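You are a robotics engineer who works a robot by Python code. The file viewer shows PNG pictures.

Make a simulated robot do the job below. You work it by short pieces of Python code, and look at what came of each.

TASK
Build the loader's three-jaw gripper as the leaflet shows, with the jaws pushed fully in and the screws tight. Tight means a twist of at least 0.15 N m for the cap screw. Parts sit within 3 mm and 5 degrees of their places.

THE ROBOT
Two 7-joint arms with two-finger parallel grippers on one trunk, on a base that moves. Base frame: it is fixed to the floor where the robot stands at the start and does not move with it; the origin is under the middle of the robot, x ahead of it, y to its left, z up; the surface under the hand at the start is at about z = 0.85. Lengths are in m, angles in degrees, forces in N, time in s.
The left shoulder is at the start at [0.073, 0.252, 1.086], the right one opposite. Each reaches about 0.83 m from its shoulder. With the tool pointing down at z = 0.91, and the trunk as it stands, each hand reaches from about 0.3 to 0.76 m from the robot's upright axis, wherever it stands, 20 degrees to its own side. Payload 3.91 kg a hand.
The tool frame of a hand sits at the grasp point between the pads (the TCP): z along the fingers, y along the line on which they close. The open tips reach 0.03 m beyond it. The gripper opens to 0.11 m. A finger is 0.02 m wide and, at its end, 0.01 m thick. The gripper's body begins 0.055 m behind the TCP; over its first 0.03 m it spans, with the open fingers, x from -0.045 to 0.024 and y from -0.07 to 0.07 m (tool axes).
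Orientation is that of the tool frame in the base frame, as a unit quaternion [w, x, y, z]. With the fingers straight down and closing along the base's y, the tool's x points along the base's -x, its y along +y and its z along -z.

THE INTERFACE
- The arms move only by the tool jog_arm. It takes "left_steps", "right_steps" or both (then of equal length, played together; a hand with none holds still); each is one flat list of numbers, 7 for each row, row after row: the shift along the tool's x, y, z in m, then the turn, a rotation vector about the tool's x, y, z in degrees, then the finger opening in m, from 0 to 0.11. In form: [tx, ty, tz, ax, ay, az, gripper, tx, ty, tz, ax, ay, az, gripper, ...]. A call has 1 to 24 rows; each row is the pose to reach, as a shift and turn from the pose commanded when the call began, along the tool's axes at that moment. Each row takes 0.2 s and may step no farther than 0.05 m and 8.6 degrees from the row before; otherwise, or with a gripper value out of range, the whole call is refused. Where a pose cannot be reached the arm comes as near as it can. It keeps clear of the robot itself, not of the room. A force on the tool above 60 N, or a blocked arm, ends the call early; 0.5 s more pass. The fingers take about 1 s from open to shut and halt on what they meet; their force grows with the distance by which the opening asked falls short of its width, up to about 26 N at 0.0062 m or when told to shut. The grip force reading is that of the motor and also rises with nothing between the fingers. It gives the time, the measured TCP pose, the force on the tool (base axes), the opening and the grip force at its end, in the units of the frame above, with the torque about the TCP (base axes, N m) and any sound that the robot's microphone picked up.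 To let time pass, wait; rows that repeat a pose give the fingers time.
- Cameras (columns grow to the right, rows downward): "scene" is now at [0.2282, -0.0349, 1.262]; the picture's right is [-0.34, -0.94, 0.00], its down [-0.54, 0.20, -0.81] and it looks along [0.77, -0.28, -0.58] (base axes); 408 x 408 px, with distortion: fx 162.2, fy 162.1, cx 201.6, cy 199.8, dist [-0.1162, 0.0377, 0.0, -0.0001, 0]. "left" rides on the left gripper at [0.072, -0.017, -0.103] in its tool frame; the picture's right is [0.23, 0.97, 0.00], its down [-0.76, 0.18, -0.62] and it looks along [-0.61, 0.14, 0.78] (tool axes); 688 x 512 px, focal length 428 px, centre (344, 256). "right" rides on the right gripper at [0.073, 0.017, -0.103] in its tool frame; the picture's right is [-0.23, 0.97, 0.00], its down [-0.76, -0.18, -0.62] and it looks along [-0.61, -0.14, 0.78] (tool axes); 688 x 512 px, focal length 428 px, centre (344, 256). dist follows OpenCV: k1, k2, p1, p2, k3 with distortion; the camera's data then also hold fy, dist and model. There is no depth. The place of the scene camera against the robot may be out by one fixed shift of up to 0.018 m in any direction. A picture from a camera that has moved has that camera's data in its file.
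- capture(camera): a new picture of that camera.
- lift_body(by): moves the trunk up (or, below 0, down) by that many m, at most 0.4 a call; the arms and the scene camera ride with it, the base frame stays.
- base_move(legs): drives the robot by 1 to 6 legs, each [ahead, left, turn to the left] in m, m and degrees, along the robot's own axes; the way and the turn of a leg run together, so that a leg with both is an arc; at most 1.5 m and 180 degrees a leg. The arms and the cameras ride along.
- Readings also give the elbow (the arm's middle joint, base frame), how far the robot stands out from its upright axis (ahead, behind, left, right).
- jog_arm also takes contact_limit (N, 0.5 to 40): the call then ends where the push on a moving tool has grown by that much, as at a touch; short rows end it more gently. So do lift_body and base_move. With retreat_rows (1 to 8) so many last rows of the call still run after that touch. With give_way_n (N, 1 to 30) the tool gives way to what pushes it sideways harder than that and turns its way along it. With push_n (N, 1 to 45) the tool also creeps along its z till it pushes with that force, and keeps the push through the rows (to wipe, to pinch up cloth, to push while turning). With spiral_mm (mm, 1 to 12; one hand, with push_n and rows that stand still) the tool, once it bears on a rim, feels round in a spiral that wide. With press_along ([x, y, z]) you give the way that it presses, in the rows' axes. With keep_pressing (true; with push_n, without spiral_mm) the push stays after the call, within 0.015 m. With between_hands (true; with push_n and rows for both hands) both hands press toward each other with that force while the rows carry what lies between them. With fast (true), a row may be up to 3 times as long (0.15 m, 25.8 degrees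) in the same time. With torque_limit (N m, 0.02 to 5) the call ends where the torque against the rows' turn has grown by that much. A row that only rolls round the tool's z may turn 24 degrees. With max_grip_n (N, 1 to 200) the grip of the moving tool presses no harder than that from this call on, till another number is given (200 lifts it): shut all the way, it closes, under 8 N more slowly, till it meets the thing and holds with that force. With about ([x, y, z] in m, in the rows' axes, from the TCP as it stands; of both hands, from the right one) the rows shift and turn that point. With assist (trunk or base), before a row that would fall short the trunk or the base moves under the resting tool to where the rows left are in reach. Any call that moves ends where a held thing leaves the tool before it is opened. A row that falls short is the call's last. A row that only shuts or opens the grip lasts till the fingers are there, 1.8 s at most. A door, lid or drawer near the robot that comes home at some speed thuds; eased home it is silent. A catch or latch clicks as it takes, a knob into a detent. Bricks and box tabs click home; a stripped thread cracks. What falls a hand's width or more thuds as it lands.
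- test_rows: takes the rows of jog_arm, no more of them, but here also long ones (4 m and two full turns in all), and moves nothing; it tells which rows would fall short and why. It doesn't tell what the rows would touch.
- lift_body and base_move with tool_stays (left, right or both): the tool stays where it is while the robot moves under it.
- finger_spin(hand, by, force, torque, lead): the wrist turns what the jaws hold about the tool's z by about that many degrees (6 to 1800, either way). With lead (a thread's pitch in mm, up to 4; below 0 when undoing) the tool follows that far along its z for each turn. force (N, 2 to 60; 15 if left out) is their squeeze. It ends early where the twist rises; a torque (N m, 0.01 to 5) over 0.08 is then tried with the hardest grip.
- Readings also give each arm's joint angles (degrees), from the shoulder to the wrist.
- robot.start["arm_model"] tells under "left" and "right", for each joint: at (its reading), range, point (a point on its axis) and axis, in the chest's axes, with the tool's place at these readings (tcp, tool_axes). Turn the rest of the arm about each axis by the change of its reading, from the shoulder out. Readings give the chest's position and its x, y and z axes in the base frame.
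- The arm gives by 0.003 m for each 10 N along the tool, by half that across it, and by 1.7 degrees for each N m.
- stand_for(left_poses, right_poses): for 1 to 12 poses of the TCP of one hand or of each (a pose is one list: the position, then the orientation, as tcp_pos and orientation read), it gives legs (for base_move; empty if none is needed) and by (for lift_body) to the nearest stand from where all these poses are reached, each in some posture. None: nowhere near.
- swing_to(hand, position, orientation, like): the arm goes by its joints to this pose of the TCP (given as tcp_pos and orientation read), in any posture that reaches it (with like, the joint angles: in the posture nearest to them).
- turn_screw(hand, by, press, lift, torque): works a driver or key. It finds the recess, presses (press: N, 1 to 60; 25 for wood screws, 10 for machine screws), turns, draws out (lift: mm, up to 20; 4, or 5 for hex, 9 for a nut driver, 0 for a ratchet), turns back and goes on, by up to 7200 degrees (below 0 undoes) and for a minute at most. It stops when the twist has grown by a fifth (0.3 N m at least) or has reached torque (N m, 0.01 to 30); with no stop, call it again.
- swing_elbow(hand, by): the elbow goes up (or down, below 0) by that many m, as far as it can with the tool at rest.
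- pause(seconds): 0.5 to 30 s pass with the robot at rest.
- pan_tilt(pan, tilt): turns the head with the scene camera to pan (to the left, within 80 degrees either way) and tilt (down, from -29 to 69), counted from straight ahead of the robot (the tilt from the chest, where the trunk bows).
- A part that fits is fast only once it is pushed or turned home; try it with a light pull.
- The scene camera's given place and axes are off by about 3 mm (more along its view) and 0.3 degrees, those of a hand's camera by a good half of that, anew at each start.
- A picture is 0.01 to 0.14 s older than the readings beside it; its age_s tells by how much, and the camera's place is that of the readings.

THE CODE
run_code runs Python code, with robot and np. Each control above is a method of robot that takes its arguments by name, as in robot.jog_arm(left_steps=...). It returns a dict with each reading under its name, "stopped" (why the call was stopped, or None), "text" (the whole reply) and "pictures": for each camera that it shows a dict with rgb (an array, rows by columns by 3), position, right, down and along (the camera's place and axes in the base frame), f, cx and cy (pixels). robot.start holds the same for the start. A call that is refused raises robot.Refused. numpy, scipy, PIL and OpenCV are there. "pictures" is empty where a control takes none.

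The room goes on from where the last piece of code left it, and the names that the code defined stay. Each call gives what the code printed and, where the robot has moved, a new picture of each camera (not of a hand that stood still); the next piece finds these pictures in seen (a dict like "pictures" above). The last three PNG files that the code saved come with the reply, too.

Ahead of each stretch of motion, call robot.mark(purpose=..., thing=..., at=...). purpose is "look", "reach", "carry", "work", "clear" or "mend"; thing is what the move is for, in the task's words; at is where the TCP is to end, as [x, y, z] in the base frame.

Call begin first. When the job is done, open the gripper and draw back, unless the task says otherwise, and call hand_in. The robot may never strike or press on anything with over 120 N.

Request:
begin()

```text
The code runs in /workdir/runs/start0.
t: 0.0
left_tcp_pos: [0.4321, -0.0093, 1.2228]
left_orientation: [-0.001, 0.0, 1.0, 0.0]
left_wrist_force: [0.9, 0.3, 0.0]
left_wrist_torque: [-0.02, -0.02, 0.0]
left_finger_gap: 0.1102
left_finger_force: 0.1
left_joint angles: [152.7, 5.0, -73.8, 72.8, 117.6, -115.2, 78.7]
left_elbow: [0.351, 0.2494, 1.271]
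right_tcp_pos: [0.2785, -0.3767, 1.1646]
right_orientation: [0.0, 0.0, 1.0, 0.0]
right_wrist_force: [-0.3, -0.4, -0.3]
right_wrist_torque: [0.02, -0.01, -0.01]
right_finger_gap: 0.1099
right_finger_force: 0.0
right_joint angles: [55.1, 123.2, 12.5, 122.5, 137.9, -102.1, 34.2]
right_elbow: [0.0236, -0.525, 1.2687]
trunk travel left (down, up): [-0.35, 0.164]
robot x, y, heading: [0.0003, 0.0027, 0.1]
stands out: [0.477, 0.306, 0.325, 0.608]
chest position: [0.0568, -0.0002, 1.0954]
chest axes: [[0.8595, 0.0, -0.5112], [0.0, 1.0, 0.0], [0.5112, 0.0, 0.8595]]
head pan, tilt: [-19.9, 35.4]
at 0 s; pictures: scene, right, left
```

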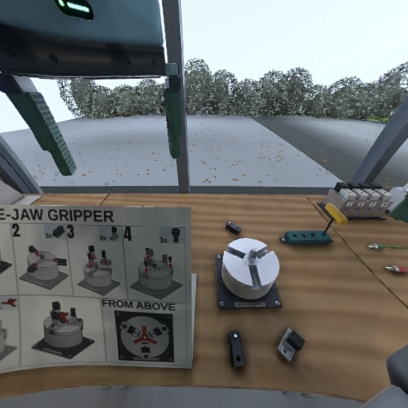

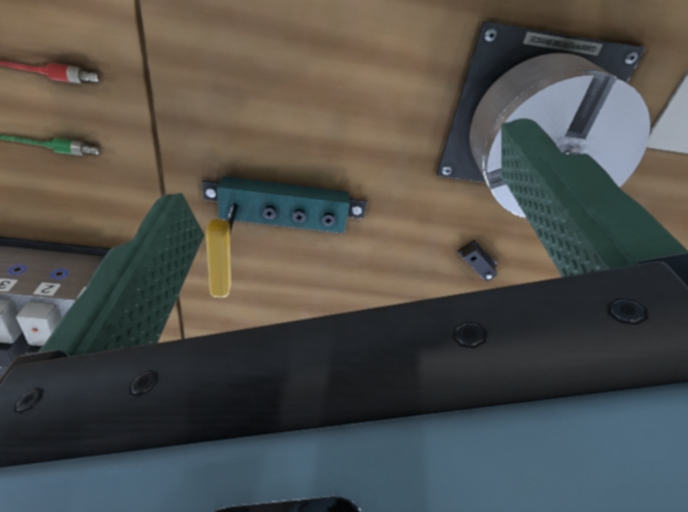

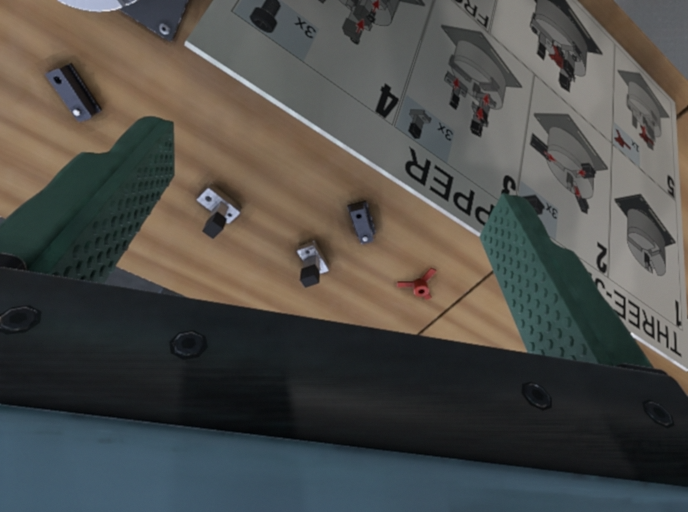

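```python
import cv2, os, json
from PIL import Image
print(os.getcwd())
S=robot.start
print(S.keys())
for k,p in S['pictures'].items():
    print(k,{a:(b if a!='rgb' else b.shape) for a,b in p.items()})
    Image.fromarray(p['rgb']).save(f'start_{k}.png')
print(S['arm_model'])
def up(p,box=None,s=3,name='crop.png'):
    im=p['rgb'] if isinstance(p,dict) else p
    if box: im=im[box[1]:box[3],box[0]:box[2]]
    im=cv2.resize(im,None,fx=s,fy=s,interpolation=cv2.INTER_CUBIC)
    Image.fromarray(im).save(name)
up(S['pictures']['scene'],(0,190,210,380),5,'a.png')
up(S['pictures']['scene'],(200,170,408,380),5,'b.png')
up(np.ascontiguousarray(S['pictures']['left']['rgb'][::-1,::-1]),None,2,'c.png')
```

```text
/workdir/runs/start0
dict_keys(['stopped', 'text', 't', 'left_tcp_pos', 'left_orientation', 'left_wrist_force', 'left_wrist_torque', 'left_finger_gap', 'left_finger_force', 'left_joint angles', 'left_elbow', 'right_tcp_pos', 'right_orientation', 'right_wrist_force', 'right_wrist_torque', 'right_finger_gap', 'right_finger_force', 'right_joint angles', 'right_elbow', 'trunk travel left (down, up)', 'robot x, y, heading', 'stands out', 'chest position', 'chest axes', 'head pan, tilt', 'pictures', 'arm_model'])
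scene {'position': array([ 0.2282, -0.0349,  1.262 ]), 'right': array([-0.3409, -0.9401,  0.    ]), 'down': array([-0.5448,  0.1976, -0.8149]), 'along': array([ 0.7661, -0.2778, -0.5796]), 'f': 162.2, 'cx': 201.6, 'cy': 199.8, 'fy': 162.1, 'dist': array([-1.162e-01,  3.770e-02,  0.000e+00, -1.000e-04,  0.000e+00]), 'model': 'radial', 'age_s': 0.035, 'rgb': (408, 408, 3)}
right {'position': array([ 0.2069, -0.3596,  1.2688]), 'right': array([ 2.280e-01,  9.736e-01, -9.000e-04]), 'down': array([ 0.7611, -0.1777,  0.6238]), 'along': array([ 0.6073, -0.143 , -0.7816]), 'f': 427.7, 'cx': 344.0, 'cy': 256.0, 'age_s': 0.022, 'rgb': (512, 688, 3)}
left {'position': array([ 0.3589, -0.0259,  1.3274]), 'right': array([-2.285e-01,  9.735e-01, -7.000e-04]), 'down': array([0.7609, 0.179 , 0.6238]), 'along': array([ 0.6074,  0.1421, -0.7816]), 'f': 427.7, 'cx': 344.0, 'cy': 256.0, 'age_s': 0.023, 'rgb': (512, 688, 3)}
{'left': {'at': [152.66, 5.03, -73.78, 72.75, 117.59, -115.17, 78.66], 'range': [[-66.0, 170.0], [-23.0, 147.0], [-147.0, 147.0], [2.0, 144.0], [-164.0, 164.0], [-115.0, 115.0], [-172.0, 172.0]], 'point': [[0.02, 0.182, 0.0], [0.02, 0.252, 0.0], [0.0657, 0.2608, 0.0883], [0.166, 0.2525, 0.3006], [0.1746, 0.1762, 0.369], [0.1612, -0.0092, 0.4643], [0.1893, -0.0091, 0.417]], 'axis': [[0.0, -1.0, 0.0], [-0.8883, 0.0, 0.4593], [-0.4575, -0.0876, -0.8849], [0.8642, -0.2782, -0.4193], [0.0643, 0.8875, -0.4563], [-0.8425, -0.1967, -0.5015], [-0.5114, -0.0003, 0.8593]], 'slides': [False, False, False, False, False, False, False], 'tcp': [0.2584, -0.0091, 0.301], 'tool_axes': [[-0.8593, -0.0002, -0.5114], [-0.0003, 1.0, 0.0002], [0.5114, 0.0003, -0.8593]]}, 'right': {'at': [55.09, 123.2, 12.53, 122.48, 137.93, -102.14, 34.22], 'range': [[-66.0, 170.0], [-23.0, 147.0], [-147.0, 147.0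], [2.0, 144.0], [-164.0, 164.0], [-115.0, 115.0], [-172.0, 172.0]], 'point': [[0.02, -0.182, 0.0], [0.02, -0.252, 0.0], [-0.0248, -0.3355, 0.0313], [-0.1171, -0.5269, 0.1314], [-0.0642, -0.4921, 0.2124], [0.0584, -0.3773, 0.3366], [0.0865, -0.3773, 0.2893]], 'axis': [[0.0, -1.0, 0.0], [-0.5723, 0.0, -0.8201], [-0.449, -0.8368, 0.3134], [-0.794, 0.5345, 0.2895], [0.5868, 0.5496, 0.5946], [0.4831, -0.827, 0.2876], [0.5119, 0.0003, -0.859]], 'slides': [False, False, False, False, False, False, False], 'tcp': [0.1556, -0.3773, 0.1734], 'tool_axes': [[-0.859, 0.0001, -0.5119], [0.0, 1.0, 0.0003], [0.5119, 0.0003, -0.859]]}}
at 0 s; pictures: a.png, b.png, c.png
```

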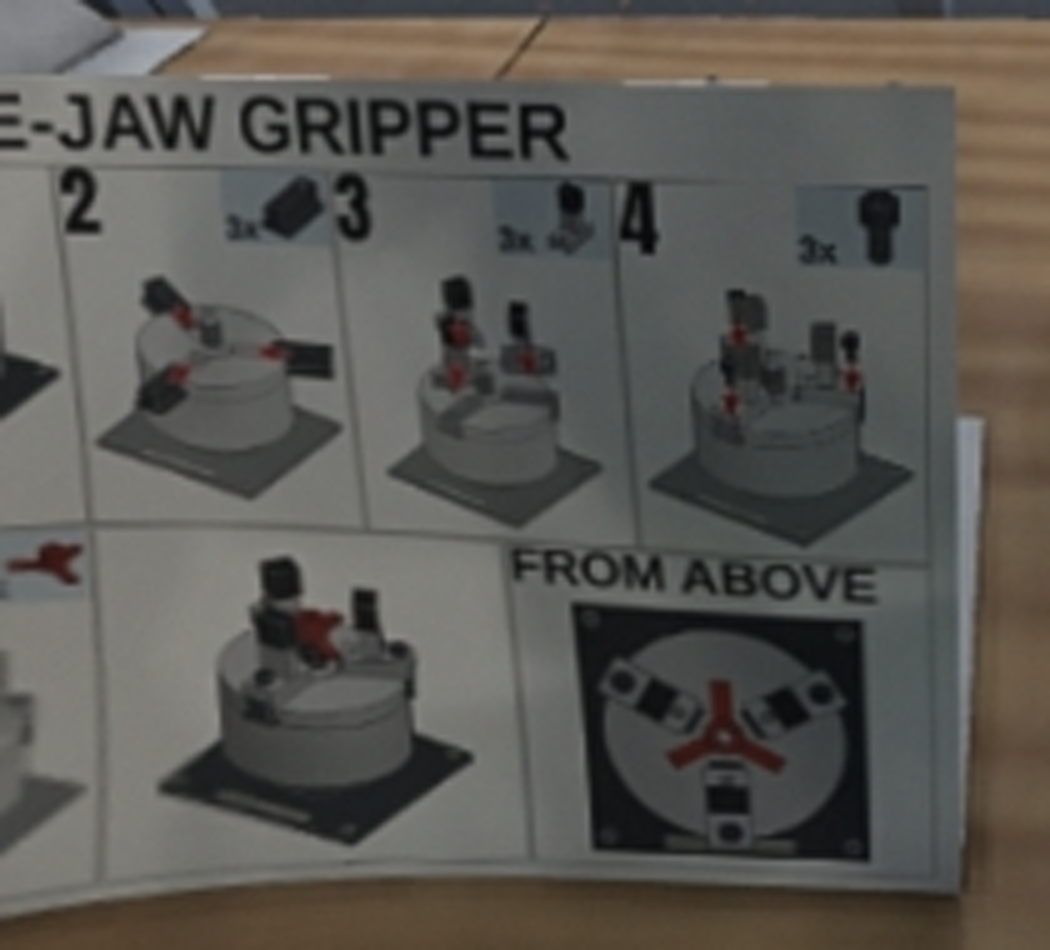

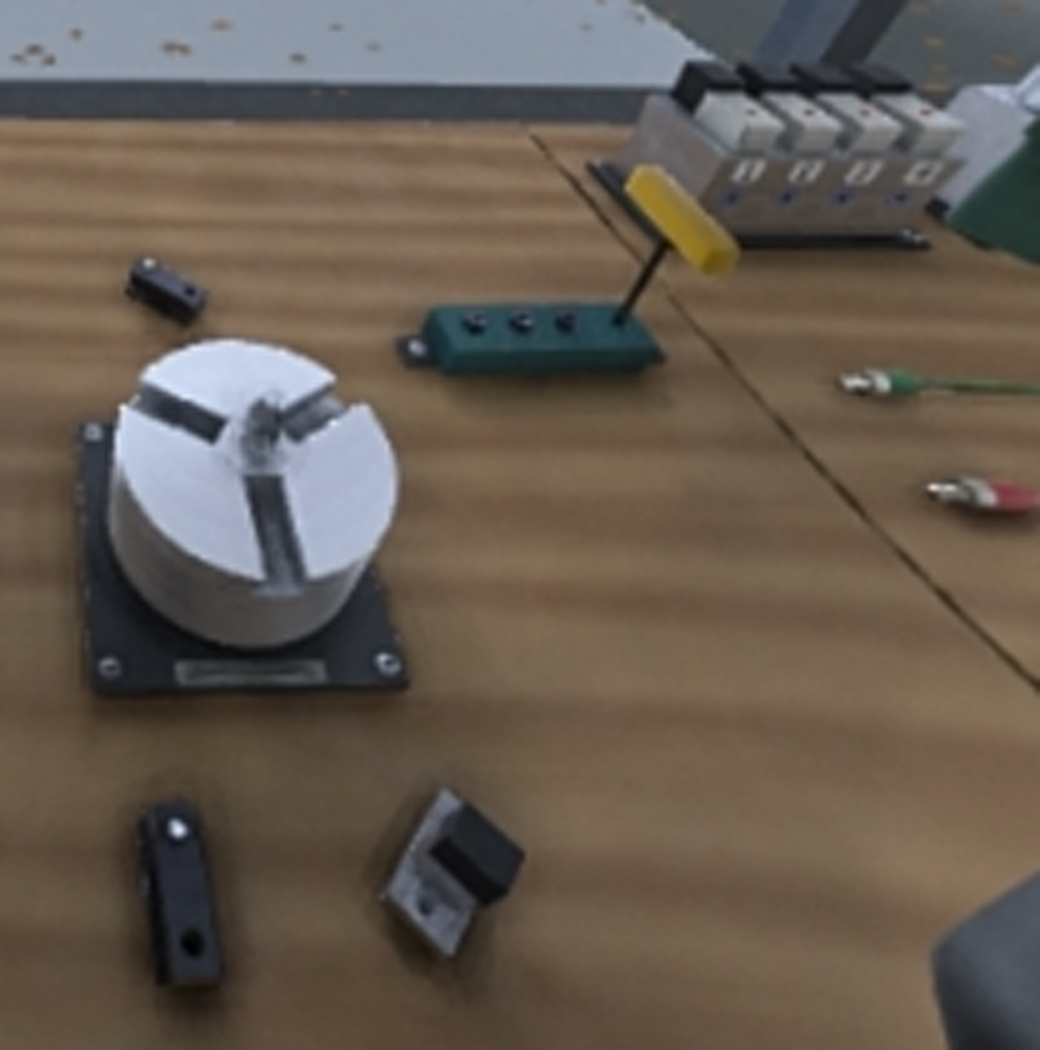

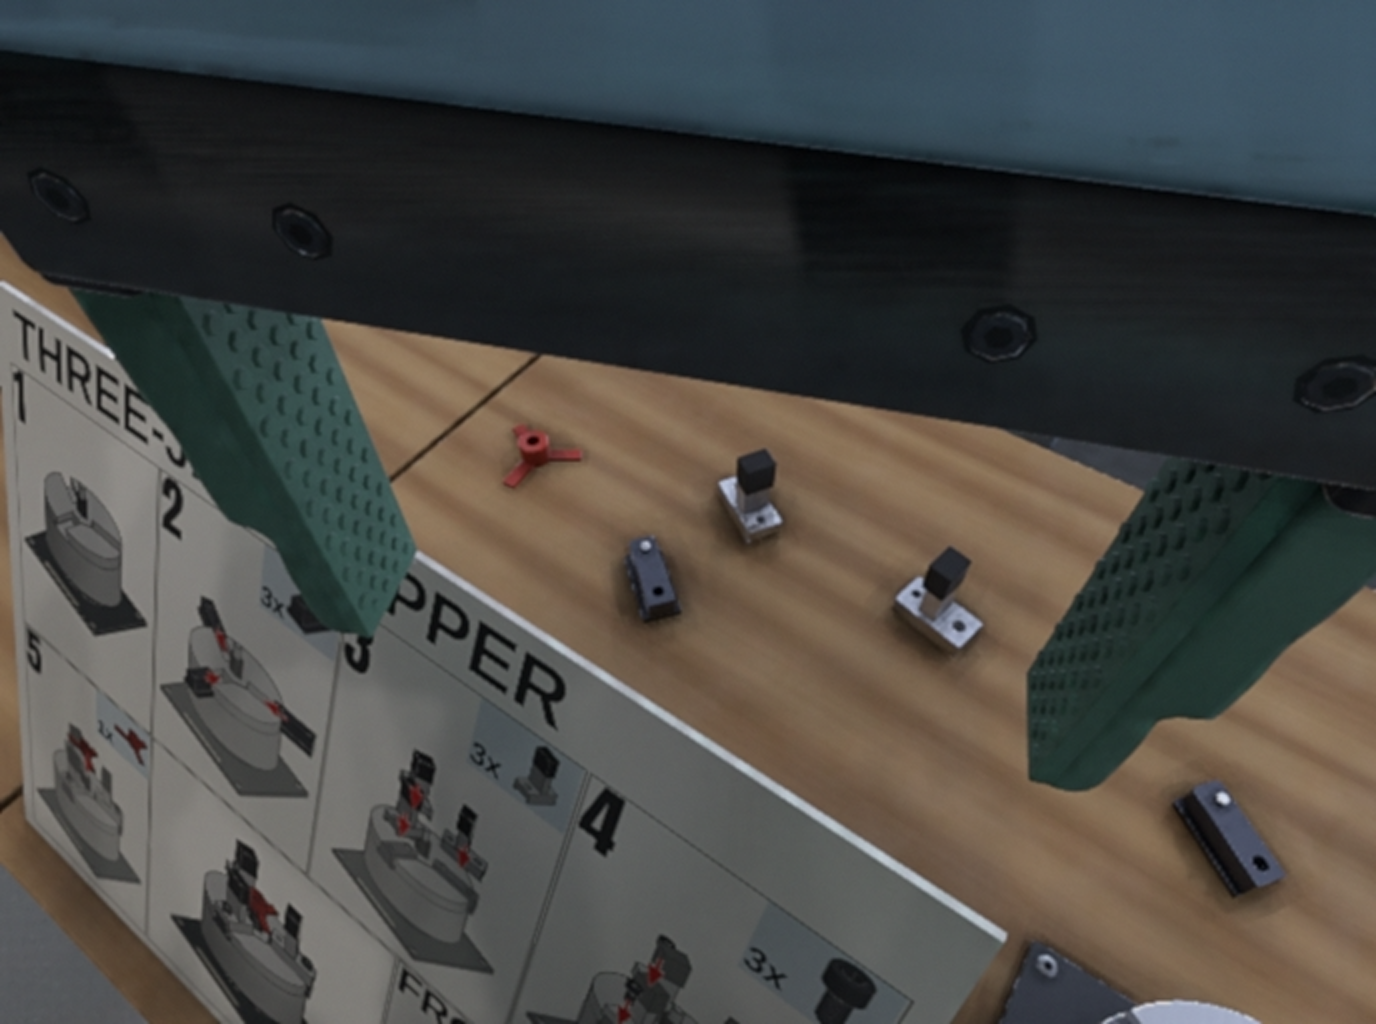

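```python
from scipy.spatial.transform import Rotation as Rot
def ray(p,u,v):
    if 'dist' in p and p.get('dist') is not None:
        K=np.array([[p['f'],0,p['cx']],[0,p.get('fy',p['f']),p['cy']],[0,0,1]])
        x,y=cv2.undistortPointsIter(np.array([[[u,v]]],float),K,np.array(p['dist']),None,None,(3,100,1e-9))[0,0]
    else:
        x=(u-p['cx'])/p['f']; y=(v-p['cy'])/p['f']
    d=x*np.array(p['right'])+y*np.array(p['down'])+np.array(p['along'])
    return np.array(p['position']),d/np.linalg.norm(d)
def onz(p,u,v,z):
    o,d=ray(p,u,v); return o+d*(z-o[2])/d[2]
def proj(p,X):
    X=np.atleast_2d(np.array(X,float))-p['position']
    x=X@p['right']/(X@p['along']); y=X@p['down']/(X@p['along'])
    if 'dist' in p and p.get('dist') is not None:
        k1,k2,p1,p2,k3=p['dist']; r2=x*x+y*y; f=1+k1*r2+k2*r2**2+k3*r2**3
        x,y=x*f+2*p1*x*y+p2*(r2+2*x*x), y*f+p1*(r2+2*y*y)+2*p2*x*y
    return np.stack([p['f']*x+p['cx'],p.get('fy',p['f'])*y+p['cy']],1).squeeze()
def tri(obs):
    A=np.zeros((3,3));b=np.zeros(3)
    for p,u,v in obs:
        o,d=ray(p,u,v);M=np.eye(3)-np.outer(d,d);A+=M;b+=M@o
    X=np.linalg.solve(A,b)
    return X,[np.round(proj(p,X)-[u,v],1) for p,u,v in obs]
np.set_printoptions(precision=4,suppress=True,linewidth=150)
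P0=S['pictures']
print('far jaw pin',tri([(P0['scene'],229.6,222.5),(P0['right'],489,276),(P0['left'],77,112)]))
print('plate screw',tri([(P0['scene'],218.5,256.5),(P0['left'],165,29)]))
print('plate screw',tri([(P0['scene'],277.5,302.5),(P0['right'],490,35)]))
print('plate screw',tri([(P0['scene'],221.8,303),(P0['right'],632,58)]))
for n,(u,v) in dict(star=(421,290),jawL=(361,222),f1=(312,256),f2=(218,204),jawF=(73,90)).items(): print(n,onz(P0['left'],u,v,0.86))
for n,(u,v) in dict(jawN=(236,349),fN=(288,347),body=(252,262),key=(336,214)).items(): print(n,onz(P0['scene'],u,v,0.86))
robot.mark(purpose='look',thing='leaflet',at=list(S['left_tcp_pos']))
r=robot.pan_tilt(pan=15,tilt=55)
print(r['text'])
```

```text
far jaw pin (array([ 0.5837, -0.2664,  0.8735]), [array([-0.3, -0.6]), array([-0.6, -0.7]), array([ 0.2, -1.1])])
plate screw (array([ 0.491 , -0.1852,  0.8363]), [array([-0.1,  0. ]), array([-0.1, -0.1])])
plate screw (array([ 0.3124, -0.2549,  0.8579]), [array([-0.6, -1.3]), array([-0.1, -3.8])])
plate screw (array([ 0.3602, -0.1319,  0.8583]), [array([-0.4, -1.4]), array([ 0.2, -3.7])])
star [0.759  0.1858 0.86  ]
jawL [0.6613 0.0678 0.86  ]
f1 [0.7324 0.0155 0.86  ]
f2 [ 0.6763 -0.1167  0.86  ]
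jawF [ 0.5676 -0.2745  0.86  ]
jawN [ 0.2691 -0.1204  0.86  ]
fN [ 0.2353 -0.217   0.86  ]
body [ 0.4255 -0.2581  0.86  ]
key [ 0.4802 -0.7063  0.86  ]
t: 1.4
left_tcp_pos: [0.4321, -0.0093, 1.2228]
left_orientation: [-0.001, 0.0, 1.0, 0.0]
left_wrist_force: [-0.3, 0.5, 0.1]
left_wrist_torque: [-0.03, -0.01, 0.01]
left_finger_gap: 0.1102
left_finger_force: 0.1
left_joint angles: [152.7, 5.0, -73.8, 72.8, 117.6, -115.2, 78.7]
left_elbow: [0.351, 0.2494, 1.271]
right_tcp_pos: [0.2785, -0.3767, 1.1646]
right_orientation: [0.001, 0.0, 1.0, 0.0]
right_wrist_force: [0.2, 0.1, -0.1]
right_wrist_torque: [0.01, -0.01, 0.01]
right_finger_gap: 0.1099
right_finger_force: 0.1
right_joint angles: [55.1, 123.2, 12.5, 122.5, 137.9, -102.1, 34.2]
right_elbow: [0.0236, -0.525, 1.2687]
trunk travel left (down, up): [-0.35, 0.164]
robot x, y, heading: [0.0003, 0.0027, 0.1]
stands out: [0.477, 0.306, 0.325, 0.608]
chest position: [0.0568, -0.0002, 1.0954]
chest axes: [[0.8595, 0.0, -0.5112], [0.0, 1.0, 0.0], [0.5112, 0.0, 0.8595]]
head pan, tilt: [10.0, 52.2]
cut short: leg 1
at 1 s; pictures: scene
```

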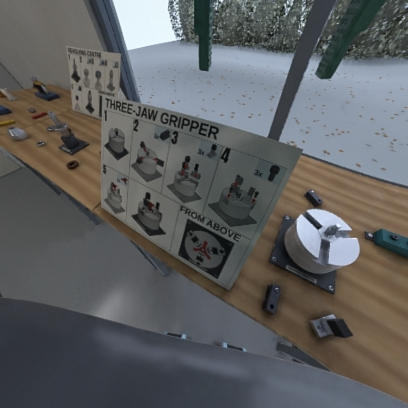

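```python
P1=seen['scene']
print({a:b for a,b in P1.items() if a!='rgb'})
up(P1,(90,85,310,300),5,'a.png')
up(P1,(250,175,408,350),6,'b.png')
up(P0['right'],(180,0,688,310),2.7,'c.png')
```

```text
{'position': array([0.2165, 0.015 , 1.2342]), 'right': array([ 0.1744, -0.9847,  0.    ]), 'down': array([-0.7783, -0.1378, -0.6125]), 'along': array([ 0.6031,  0.1068, -0.7905]), 'f': 162.2, 'cx': 201.6, 'cy': 199.8, 'fy': 162.1, 'dist': array([-0.1162,  0.0377,  0.    , -0.0001,  0.    ]), 'model': 'radial', 'age_s': 0.046}
at 1 s; pictures: a.png, b.png, c.png
```

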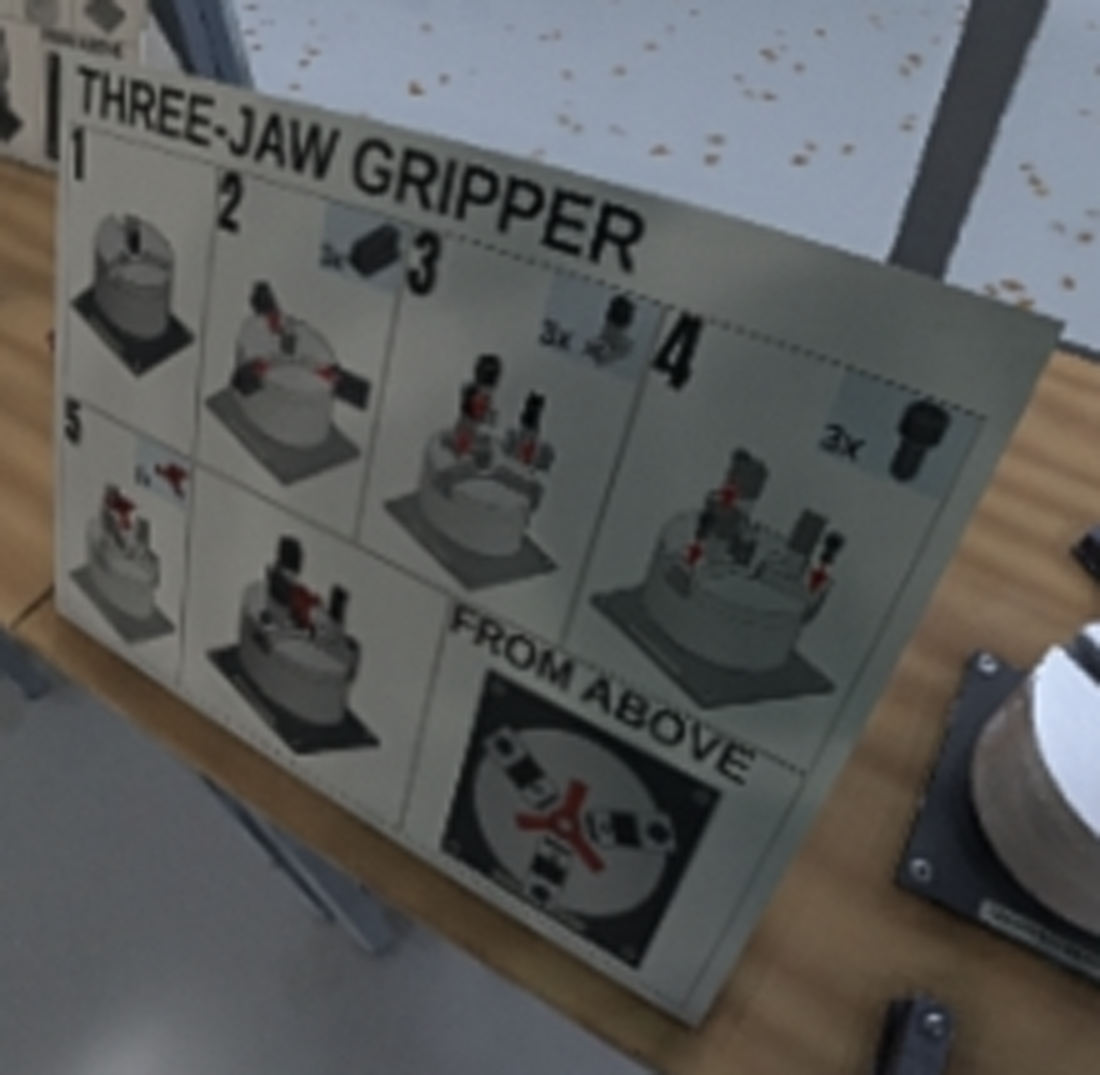

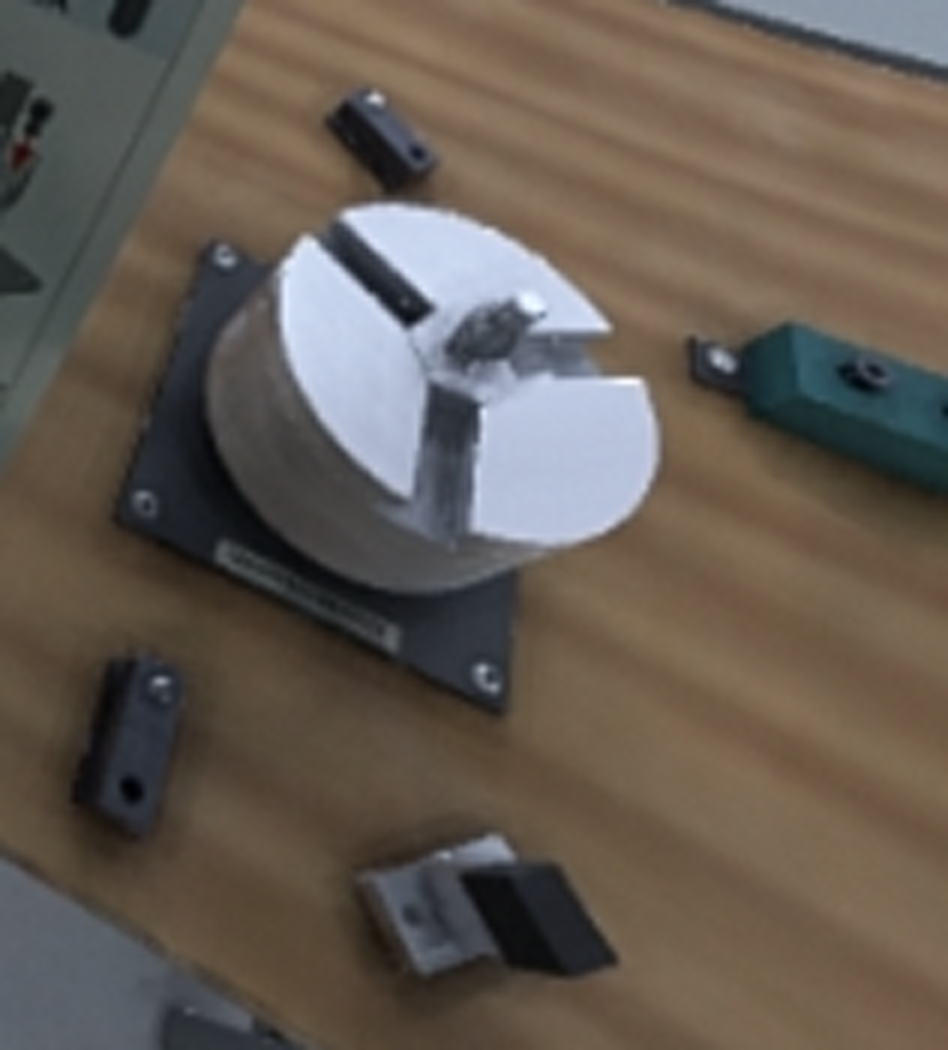

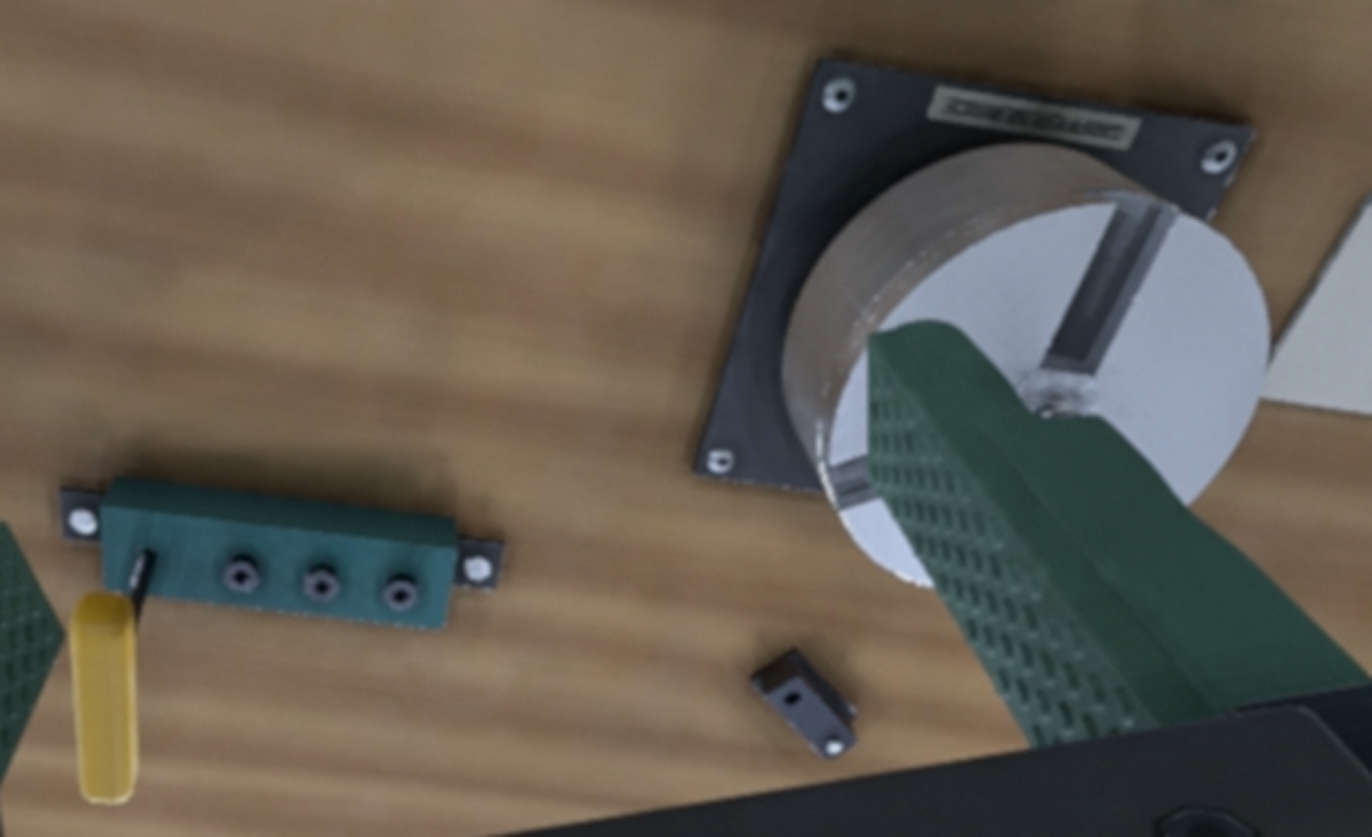

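```python
L0=P0['left'];R0=P0['right'];S0=P0['scene'];S1=P1
TR=tri([(S0,191.2-.5,207.5-.5),(S1,302.5-.5,149.7-.5),(L0,184.5,43.5)]);print(TR)
BR=tri([(S0,192.5-.5,368.5-.5),(S1,229-.5,290-.5)]);print(BR)
TL=tri([(S1,101.5,95),(L0,687,369)]);print(TL)
BL=tri([(S1,101,207),(L0,675,101)]);print(BL)
def rectify(p,O,U,V,W,H):
    a,b=np.meshgrid(np.linspace(0,1,W),np.linspace(0,1,H))
    X=O+a.reshape(-1,1)*U+b.reshape(-1,1)*V
    uv=proj(p,X).reshape(H,W,2).astype(np.float32)
    return cv2.remap(p['rgb'],uv[...,0],uv[...,1],cv2.INTER_CUBIC)
O=TL[0];U=TR[0]-TL[0];V=BL[0]-TL[0]
print(np.linalg.norm(U),np.linalg.norm(V))
def enh(im,g=0.7):
    im=im.astype(float);im=np.clip(im/np.percentile(im,99),0,1)**g
    return (im*255).astype(np.uint8)
Image.fromarray(enh(rectify(L0,O,U,V,1600,1000))).save('a.png')
Image.fromarray(enh(rectify(S1,O,U,V,1600,1000))).save('b.png')
Image.fromarray(enh(rectify(S0,O,U,V,1600,1000))).save('c.png')
```

```text
(array([ 0.4213, -0.0877,  1.1088]), [array([ 0.4, -1.2]), array([-0.9,  0.9]), array([ 0.8, -1.2])])
(array([ 0.2751, -0.0321,  0.8615]), [array([-0.8, -1.3]), array([0.3, 1.1])])
(array([0.5831, 0.3214, 1.1058]), [array([-0.2, -0.1]), array([-0.8, -0.3])])
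(array([0.4332, 0.3694, 0.8441]), [array([-0.7, -0.2]), array([-2.3, -0.5])])
0.43993091039413673 0.3053321292999527
at 1 s; pictures: a.png, b.png, c.png
```

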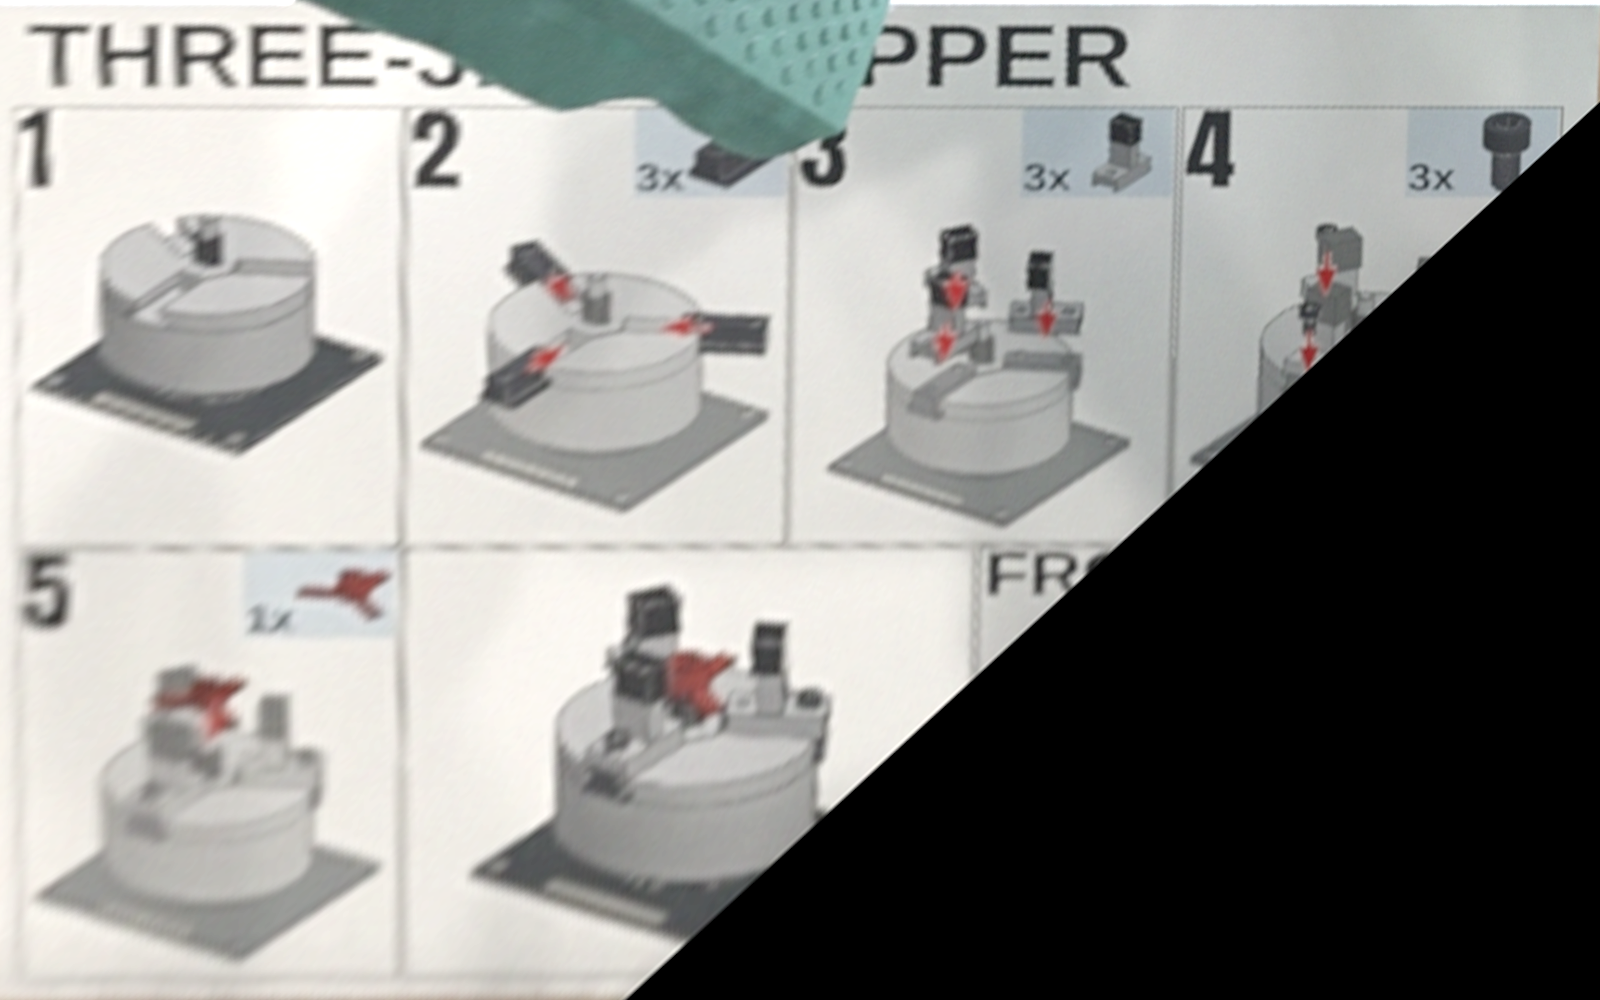

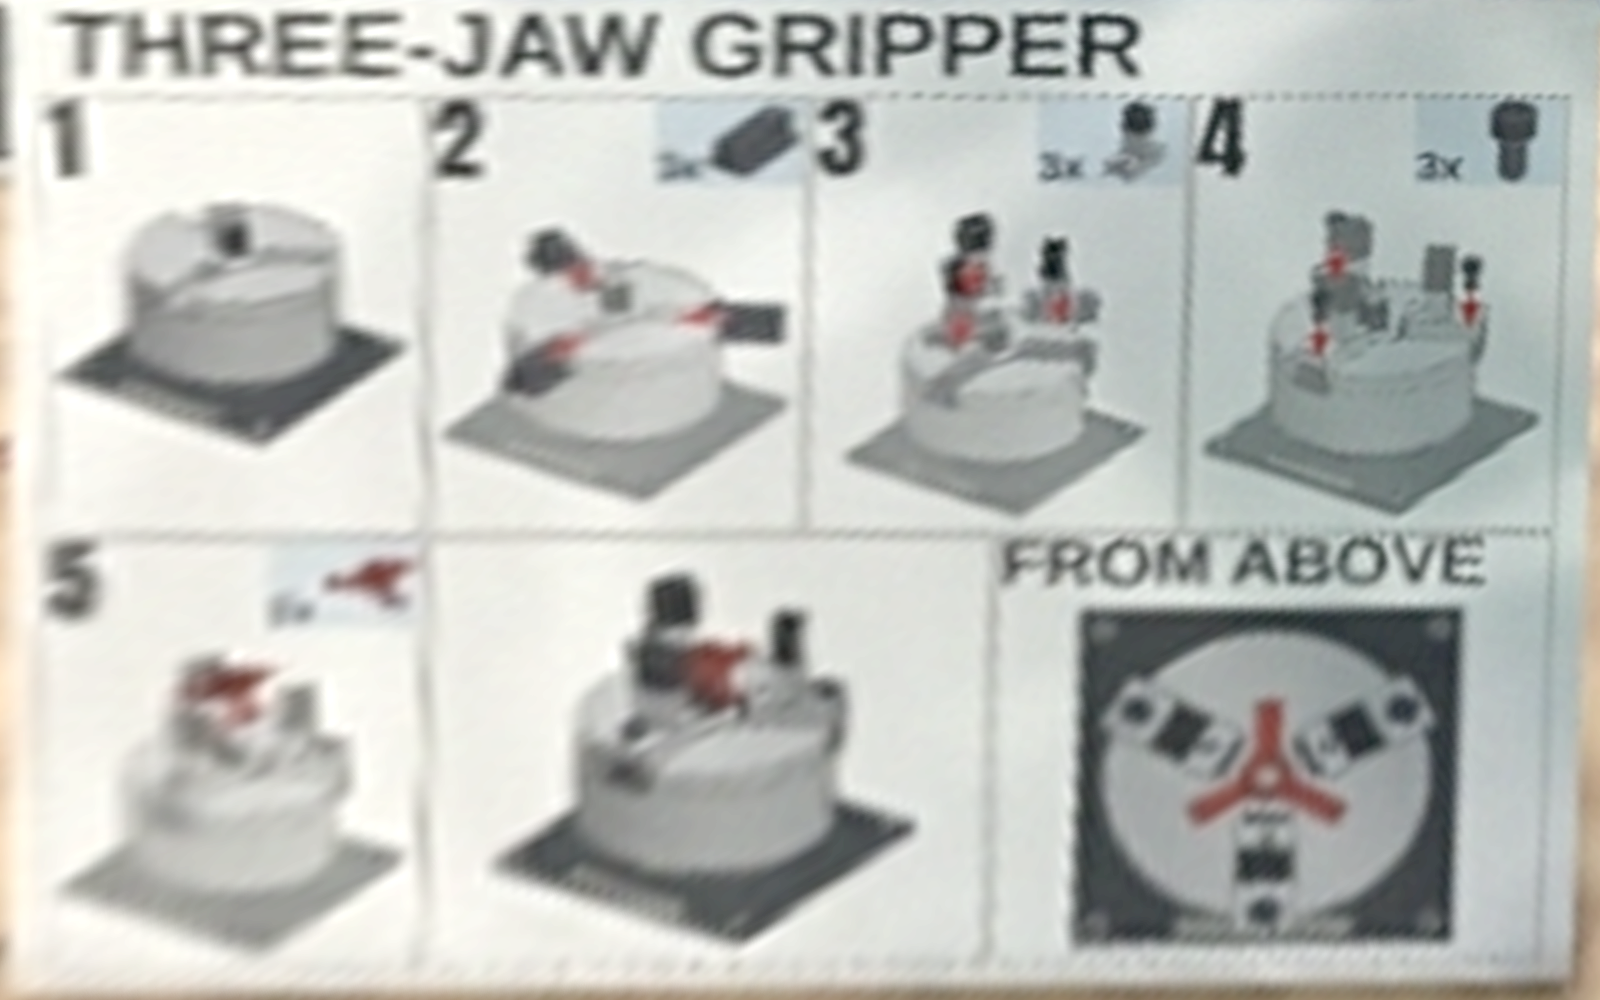

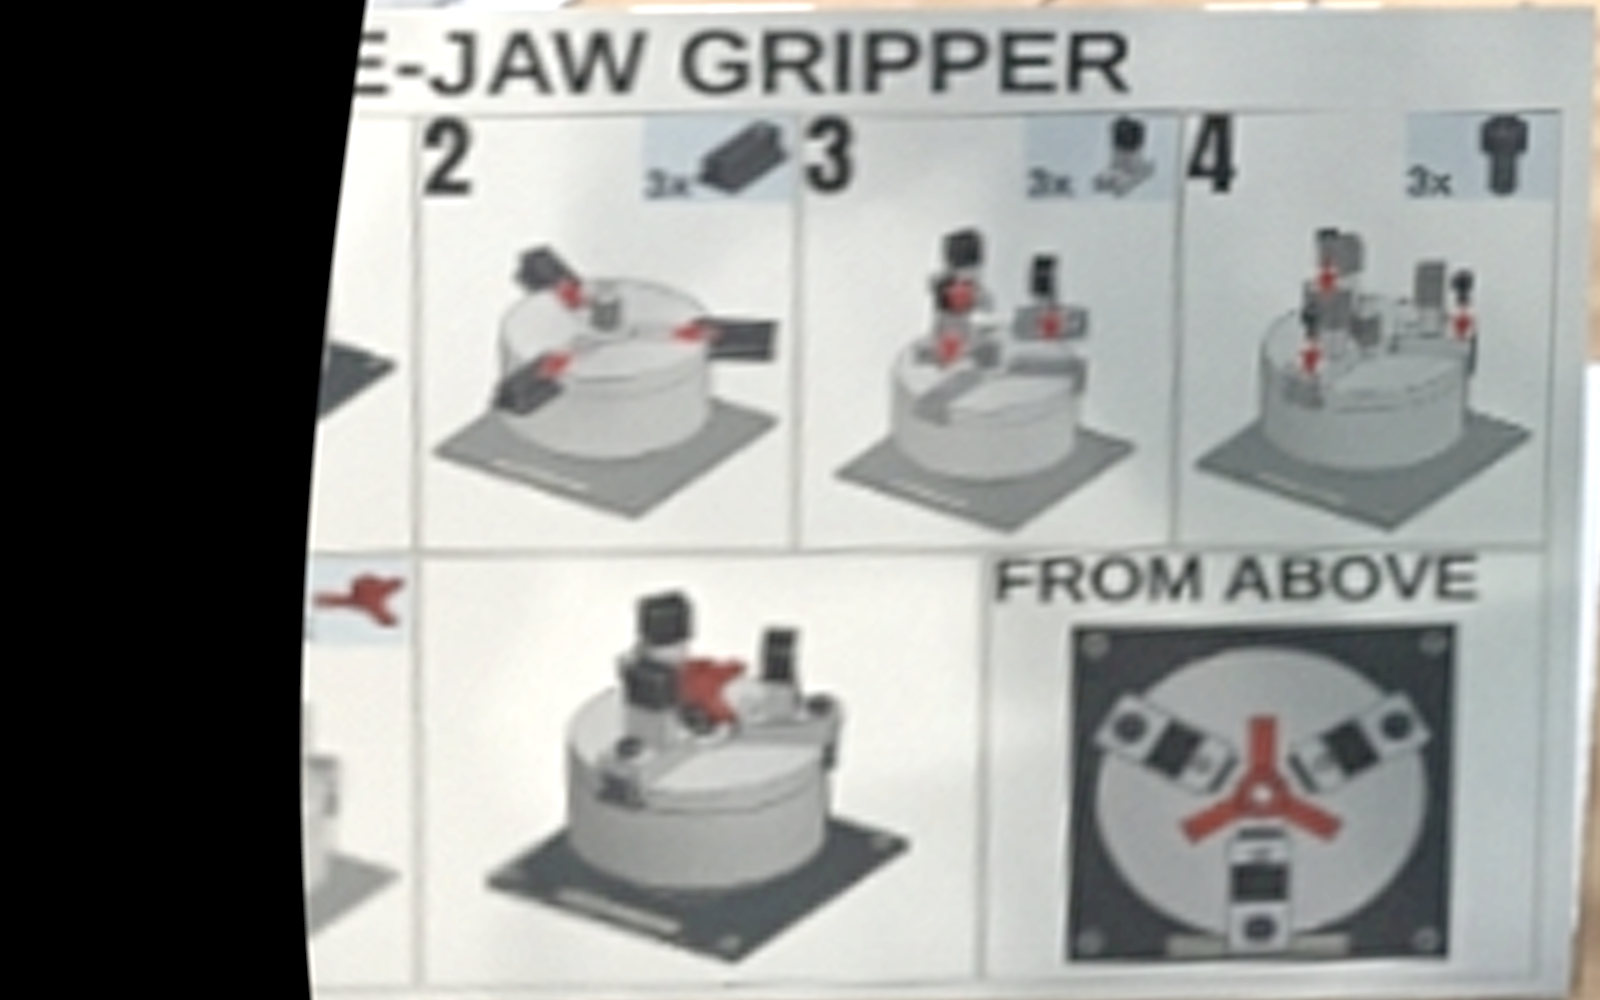

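```python
up(enh(S1['rgb'],0.6),(0,180,408,408),4,'a.png')
up(enh(S0['rgb'],0.6),(0,280,408,408),4,'b.png')
print('foot',tri([(S0,196.5,273.5),(R0,650,148)]))
for uv in [(101,219),(150,254),(230,305),(300,352),(380,398)]: print('edge',onz(S1,*uv,0.85))
for uv in [(0,397),(100,386),(200,388),(300,394)]: print('edge0',onz(S0,*uv,0.85))
print('leg',onz(S1,165,275,0.0))
```

```text
foot (array([ 0.4526, -0.1007,  0.8606]), [array([-0.4, -1.8]), array([-0.1, -4.7])])
edge [0.3911 0.3379 0.85  ]
edge [0.3239 0.1612 0.85  ]
edge [ 0.2497 -0.0386  0.85  ]
edge [ 0.194  -0.1719  0.85  ]
edge [ 0.173  -0.2752  0.85  ]
edge0 [0.3658 0.2623 0.85  ]
edge0 [0.3101 0.1222 0.85  ]
edge0 [ 0.2473 -0.0389  0.85  ]
edge0 [ 0.1866 -0.1958  0.85  ]
leg [0.4334 0.3225 0.    ]
at 1 s; pictures: a.png, b.png
```

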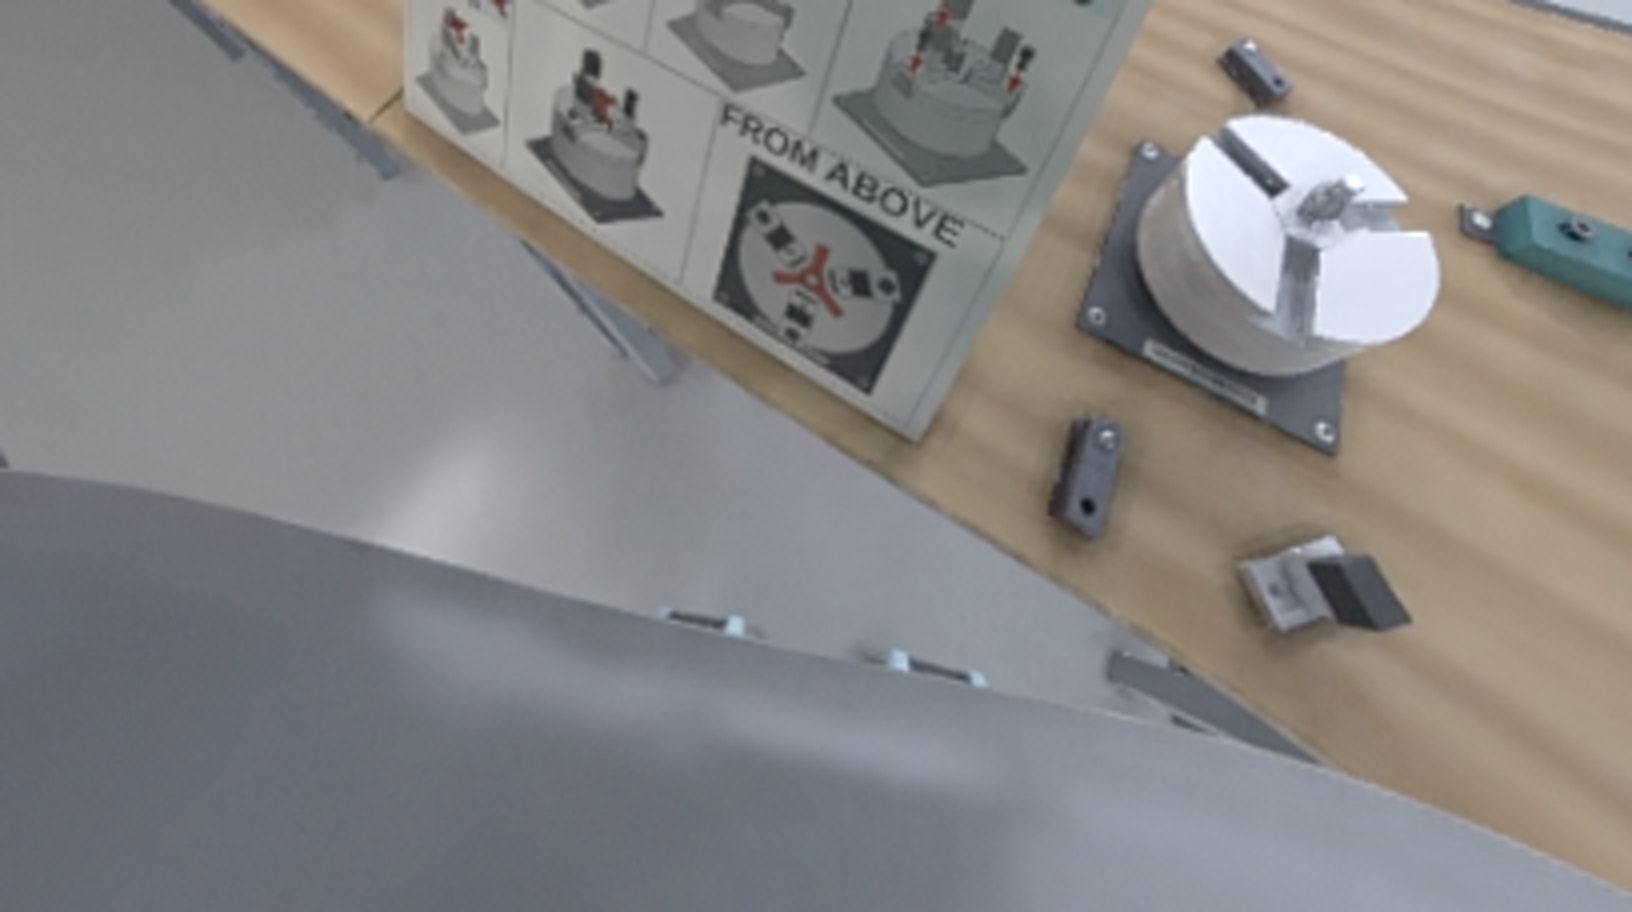

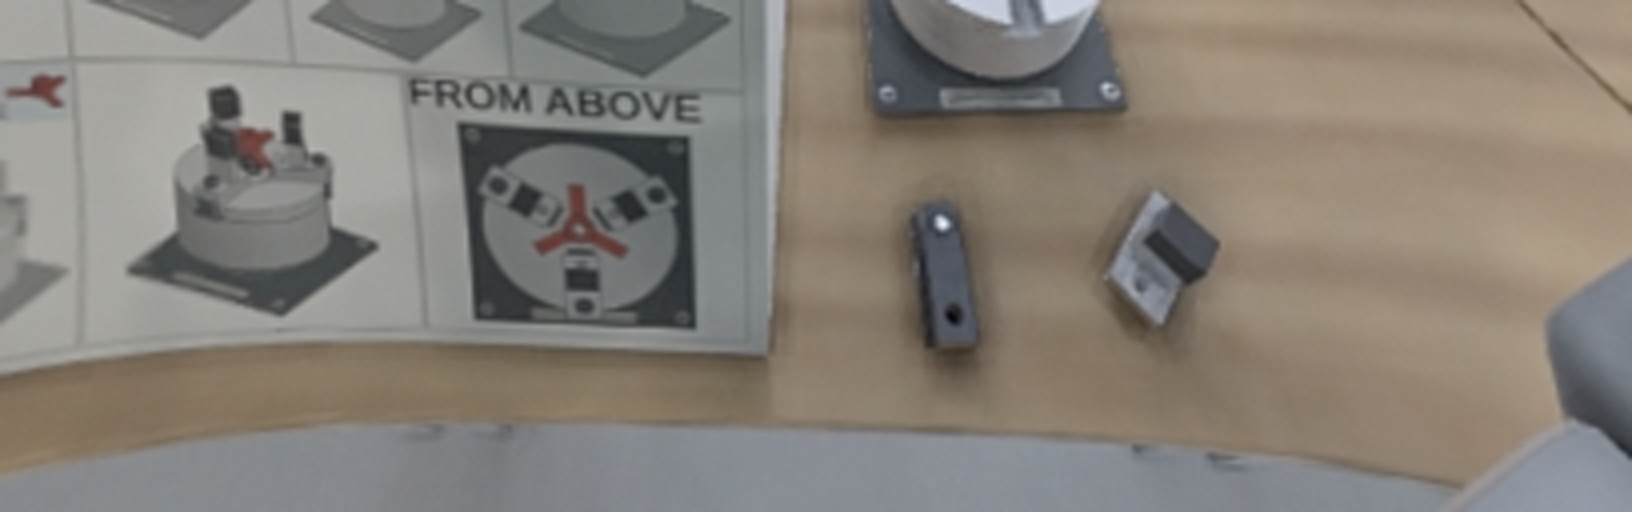

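```python
def Rq(q): return Rot.from_quat([q[1],q[2],q[3],q[0]]).as_matrix()
def qR(R):
    q=Rot.from_matrix(R).as_quat(); return [float(q[3]),float(q[0]),float(q[1]),float(q[2])]
def Rz(d): return Rot.from_euler('z',d,degrees=True).as_matrix()
RD=np.diag([-1.,1,-1])
def Rdown(yaw): return Rz(yaw)@RD     # camera looks toward azimuth 'yaw'
def pose7(p,R): return [float(x) for x in p]+qR(R)
print('legR',onz(S1,280,346,0.0),'feet',onz(S1,175,334,0.03),onz(S1,232,346,0.03))
for n,(a,b) in dict(jawF=((77,112),(57,79)),jawL=((365,239),(358,216)),f2=((208,197),(229,215)),f1=((307,252),(321,270))).items():
    A=onz(L0,*a,0.87);B=onz(L0,*b,0.868);print(n,A,B,np.degrees(np.arctan2(*(A-B)[1::-1])),np.linalg.norm(A-B))
Lp=[pose7([0.75,0.18,0.88],Rdown(0)),pose7([0.725,0.015,0.89],Rdown(-20)),pose7([0.66,0.068,0.88],Rdown(0)),pose7([0.67,-0.115,0.89],Rdown(20)),pose7([0.40,-0.217,0.97],Rdown(-40))]
Rp=[pose7([0.27,-0.12,0.88],Rdown(-20)),pose7([0.57,-0.27,0.88],Rdown(20)),pose7([0.40,-0.217,1.05],Rdown(0)),pose7([0.40,-0.48,1.0],Rdown(0))]
for l,r_ in ((Lp,None),(None,Rp),(Lp,Rp)):
    kw={}
    if l: kw['left_poses']=l
    if r_: kw['right_poses']=r_
    try: print(robot.stand_for(**kw))
    except Exception as e: print(e)
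```

```text
legR [ 0.1519 -0.4719  0.    ] feet [0.1078 0.1572 0.03  ] [ 0.1098 -0.1829  0.03  ]
jawF [ 0.5868 -0.2686  0.87  ] [ 0.556  -0.2846  0.868 ] 27.44423877150109 0.03479139599701687
jawL [0.6799 0.0778 0.87  ] [0.6481 0.0601 0.868 ] 29.075360095399578 0.03644192525623968
f2 [ 0.6622 -0.1272  0.87  ] [ 0.6843 -0.1006  0.868 ] -129.81945573007218 0.03469412360661475
f1 [0.7191 0.0068 0.87  ] [0.748  0.0318 0.868 ] -139.03510845665792 0.03826622763553621
{'stopped': None, 'text': 'legs: [[0.15, 0.0, 0.0], [0.0, 0.0, -15.0]]\nby: 0.0', 'legs': [[0.15, 0.0, 0.0], [0.0, 0.0, -15.0]], 'by': 0.0, 'pictures': {}}
{'stopped': None, 'text': 'legs: [[0.0, -0.075, 0.0]]\nby: 0.0', 'legs': [[0.0, -0.075, 0.0]], 'by': 0.0, 'pictures': {}}
{'stopped': None, 'text': 'legs: [[0.075, -0.075, 0.0], [0.0, 0.0, -30.0]]\nby: 0.1', 'legs': [[0.075, -0.075, 0.0], [0.0, 0.0, -30.0]], 'by': 0.1, 'pictures': {}}
at 1 s; pictures: scene
```

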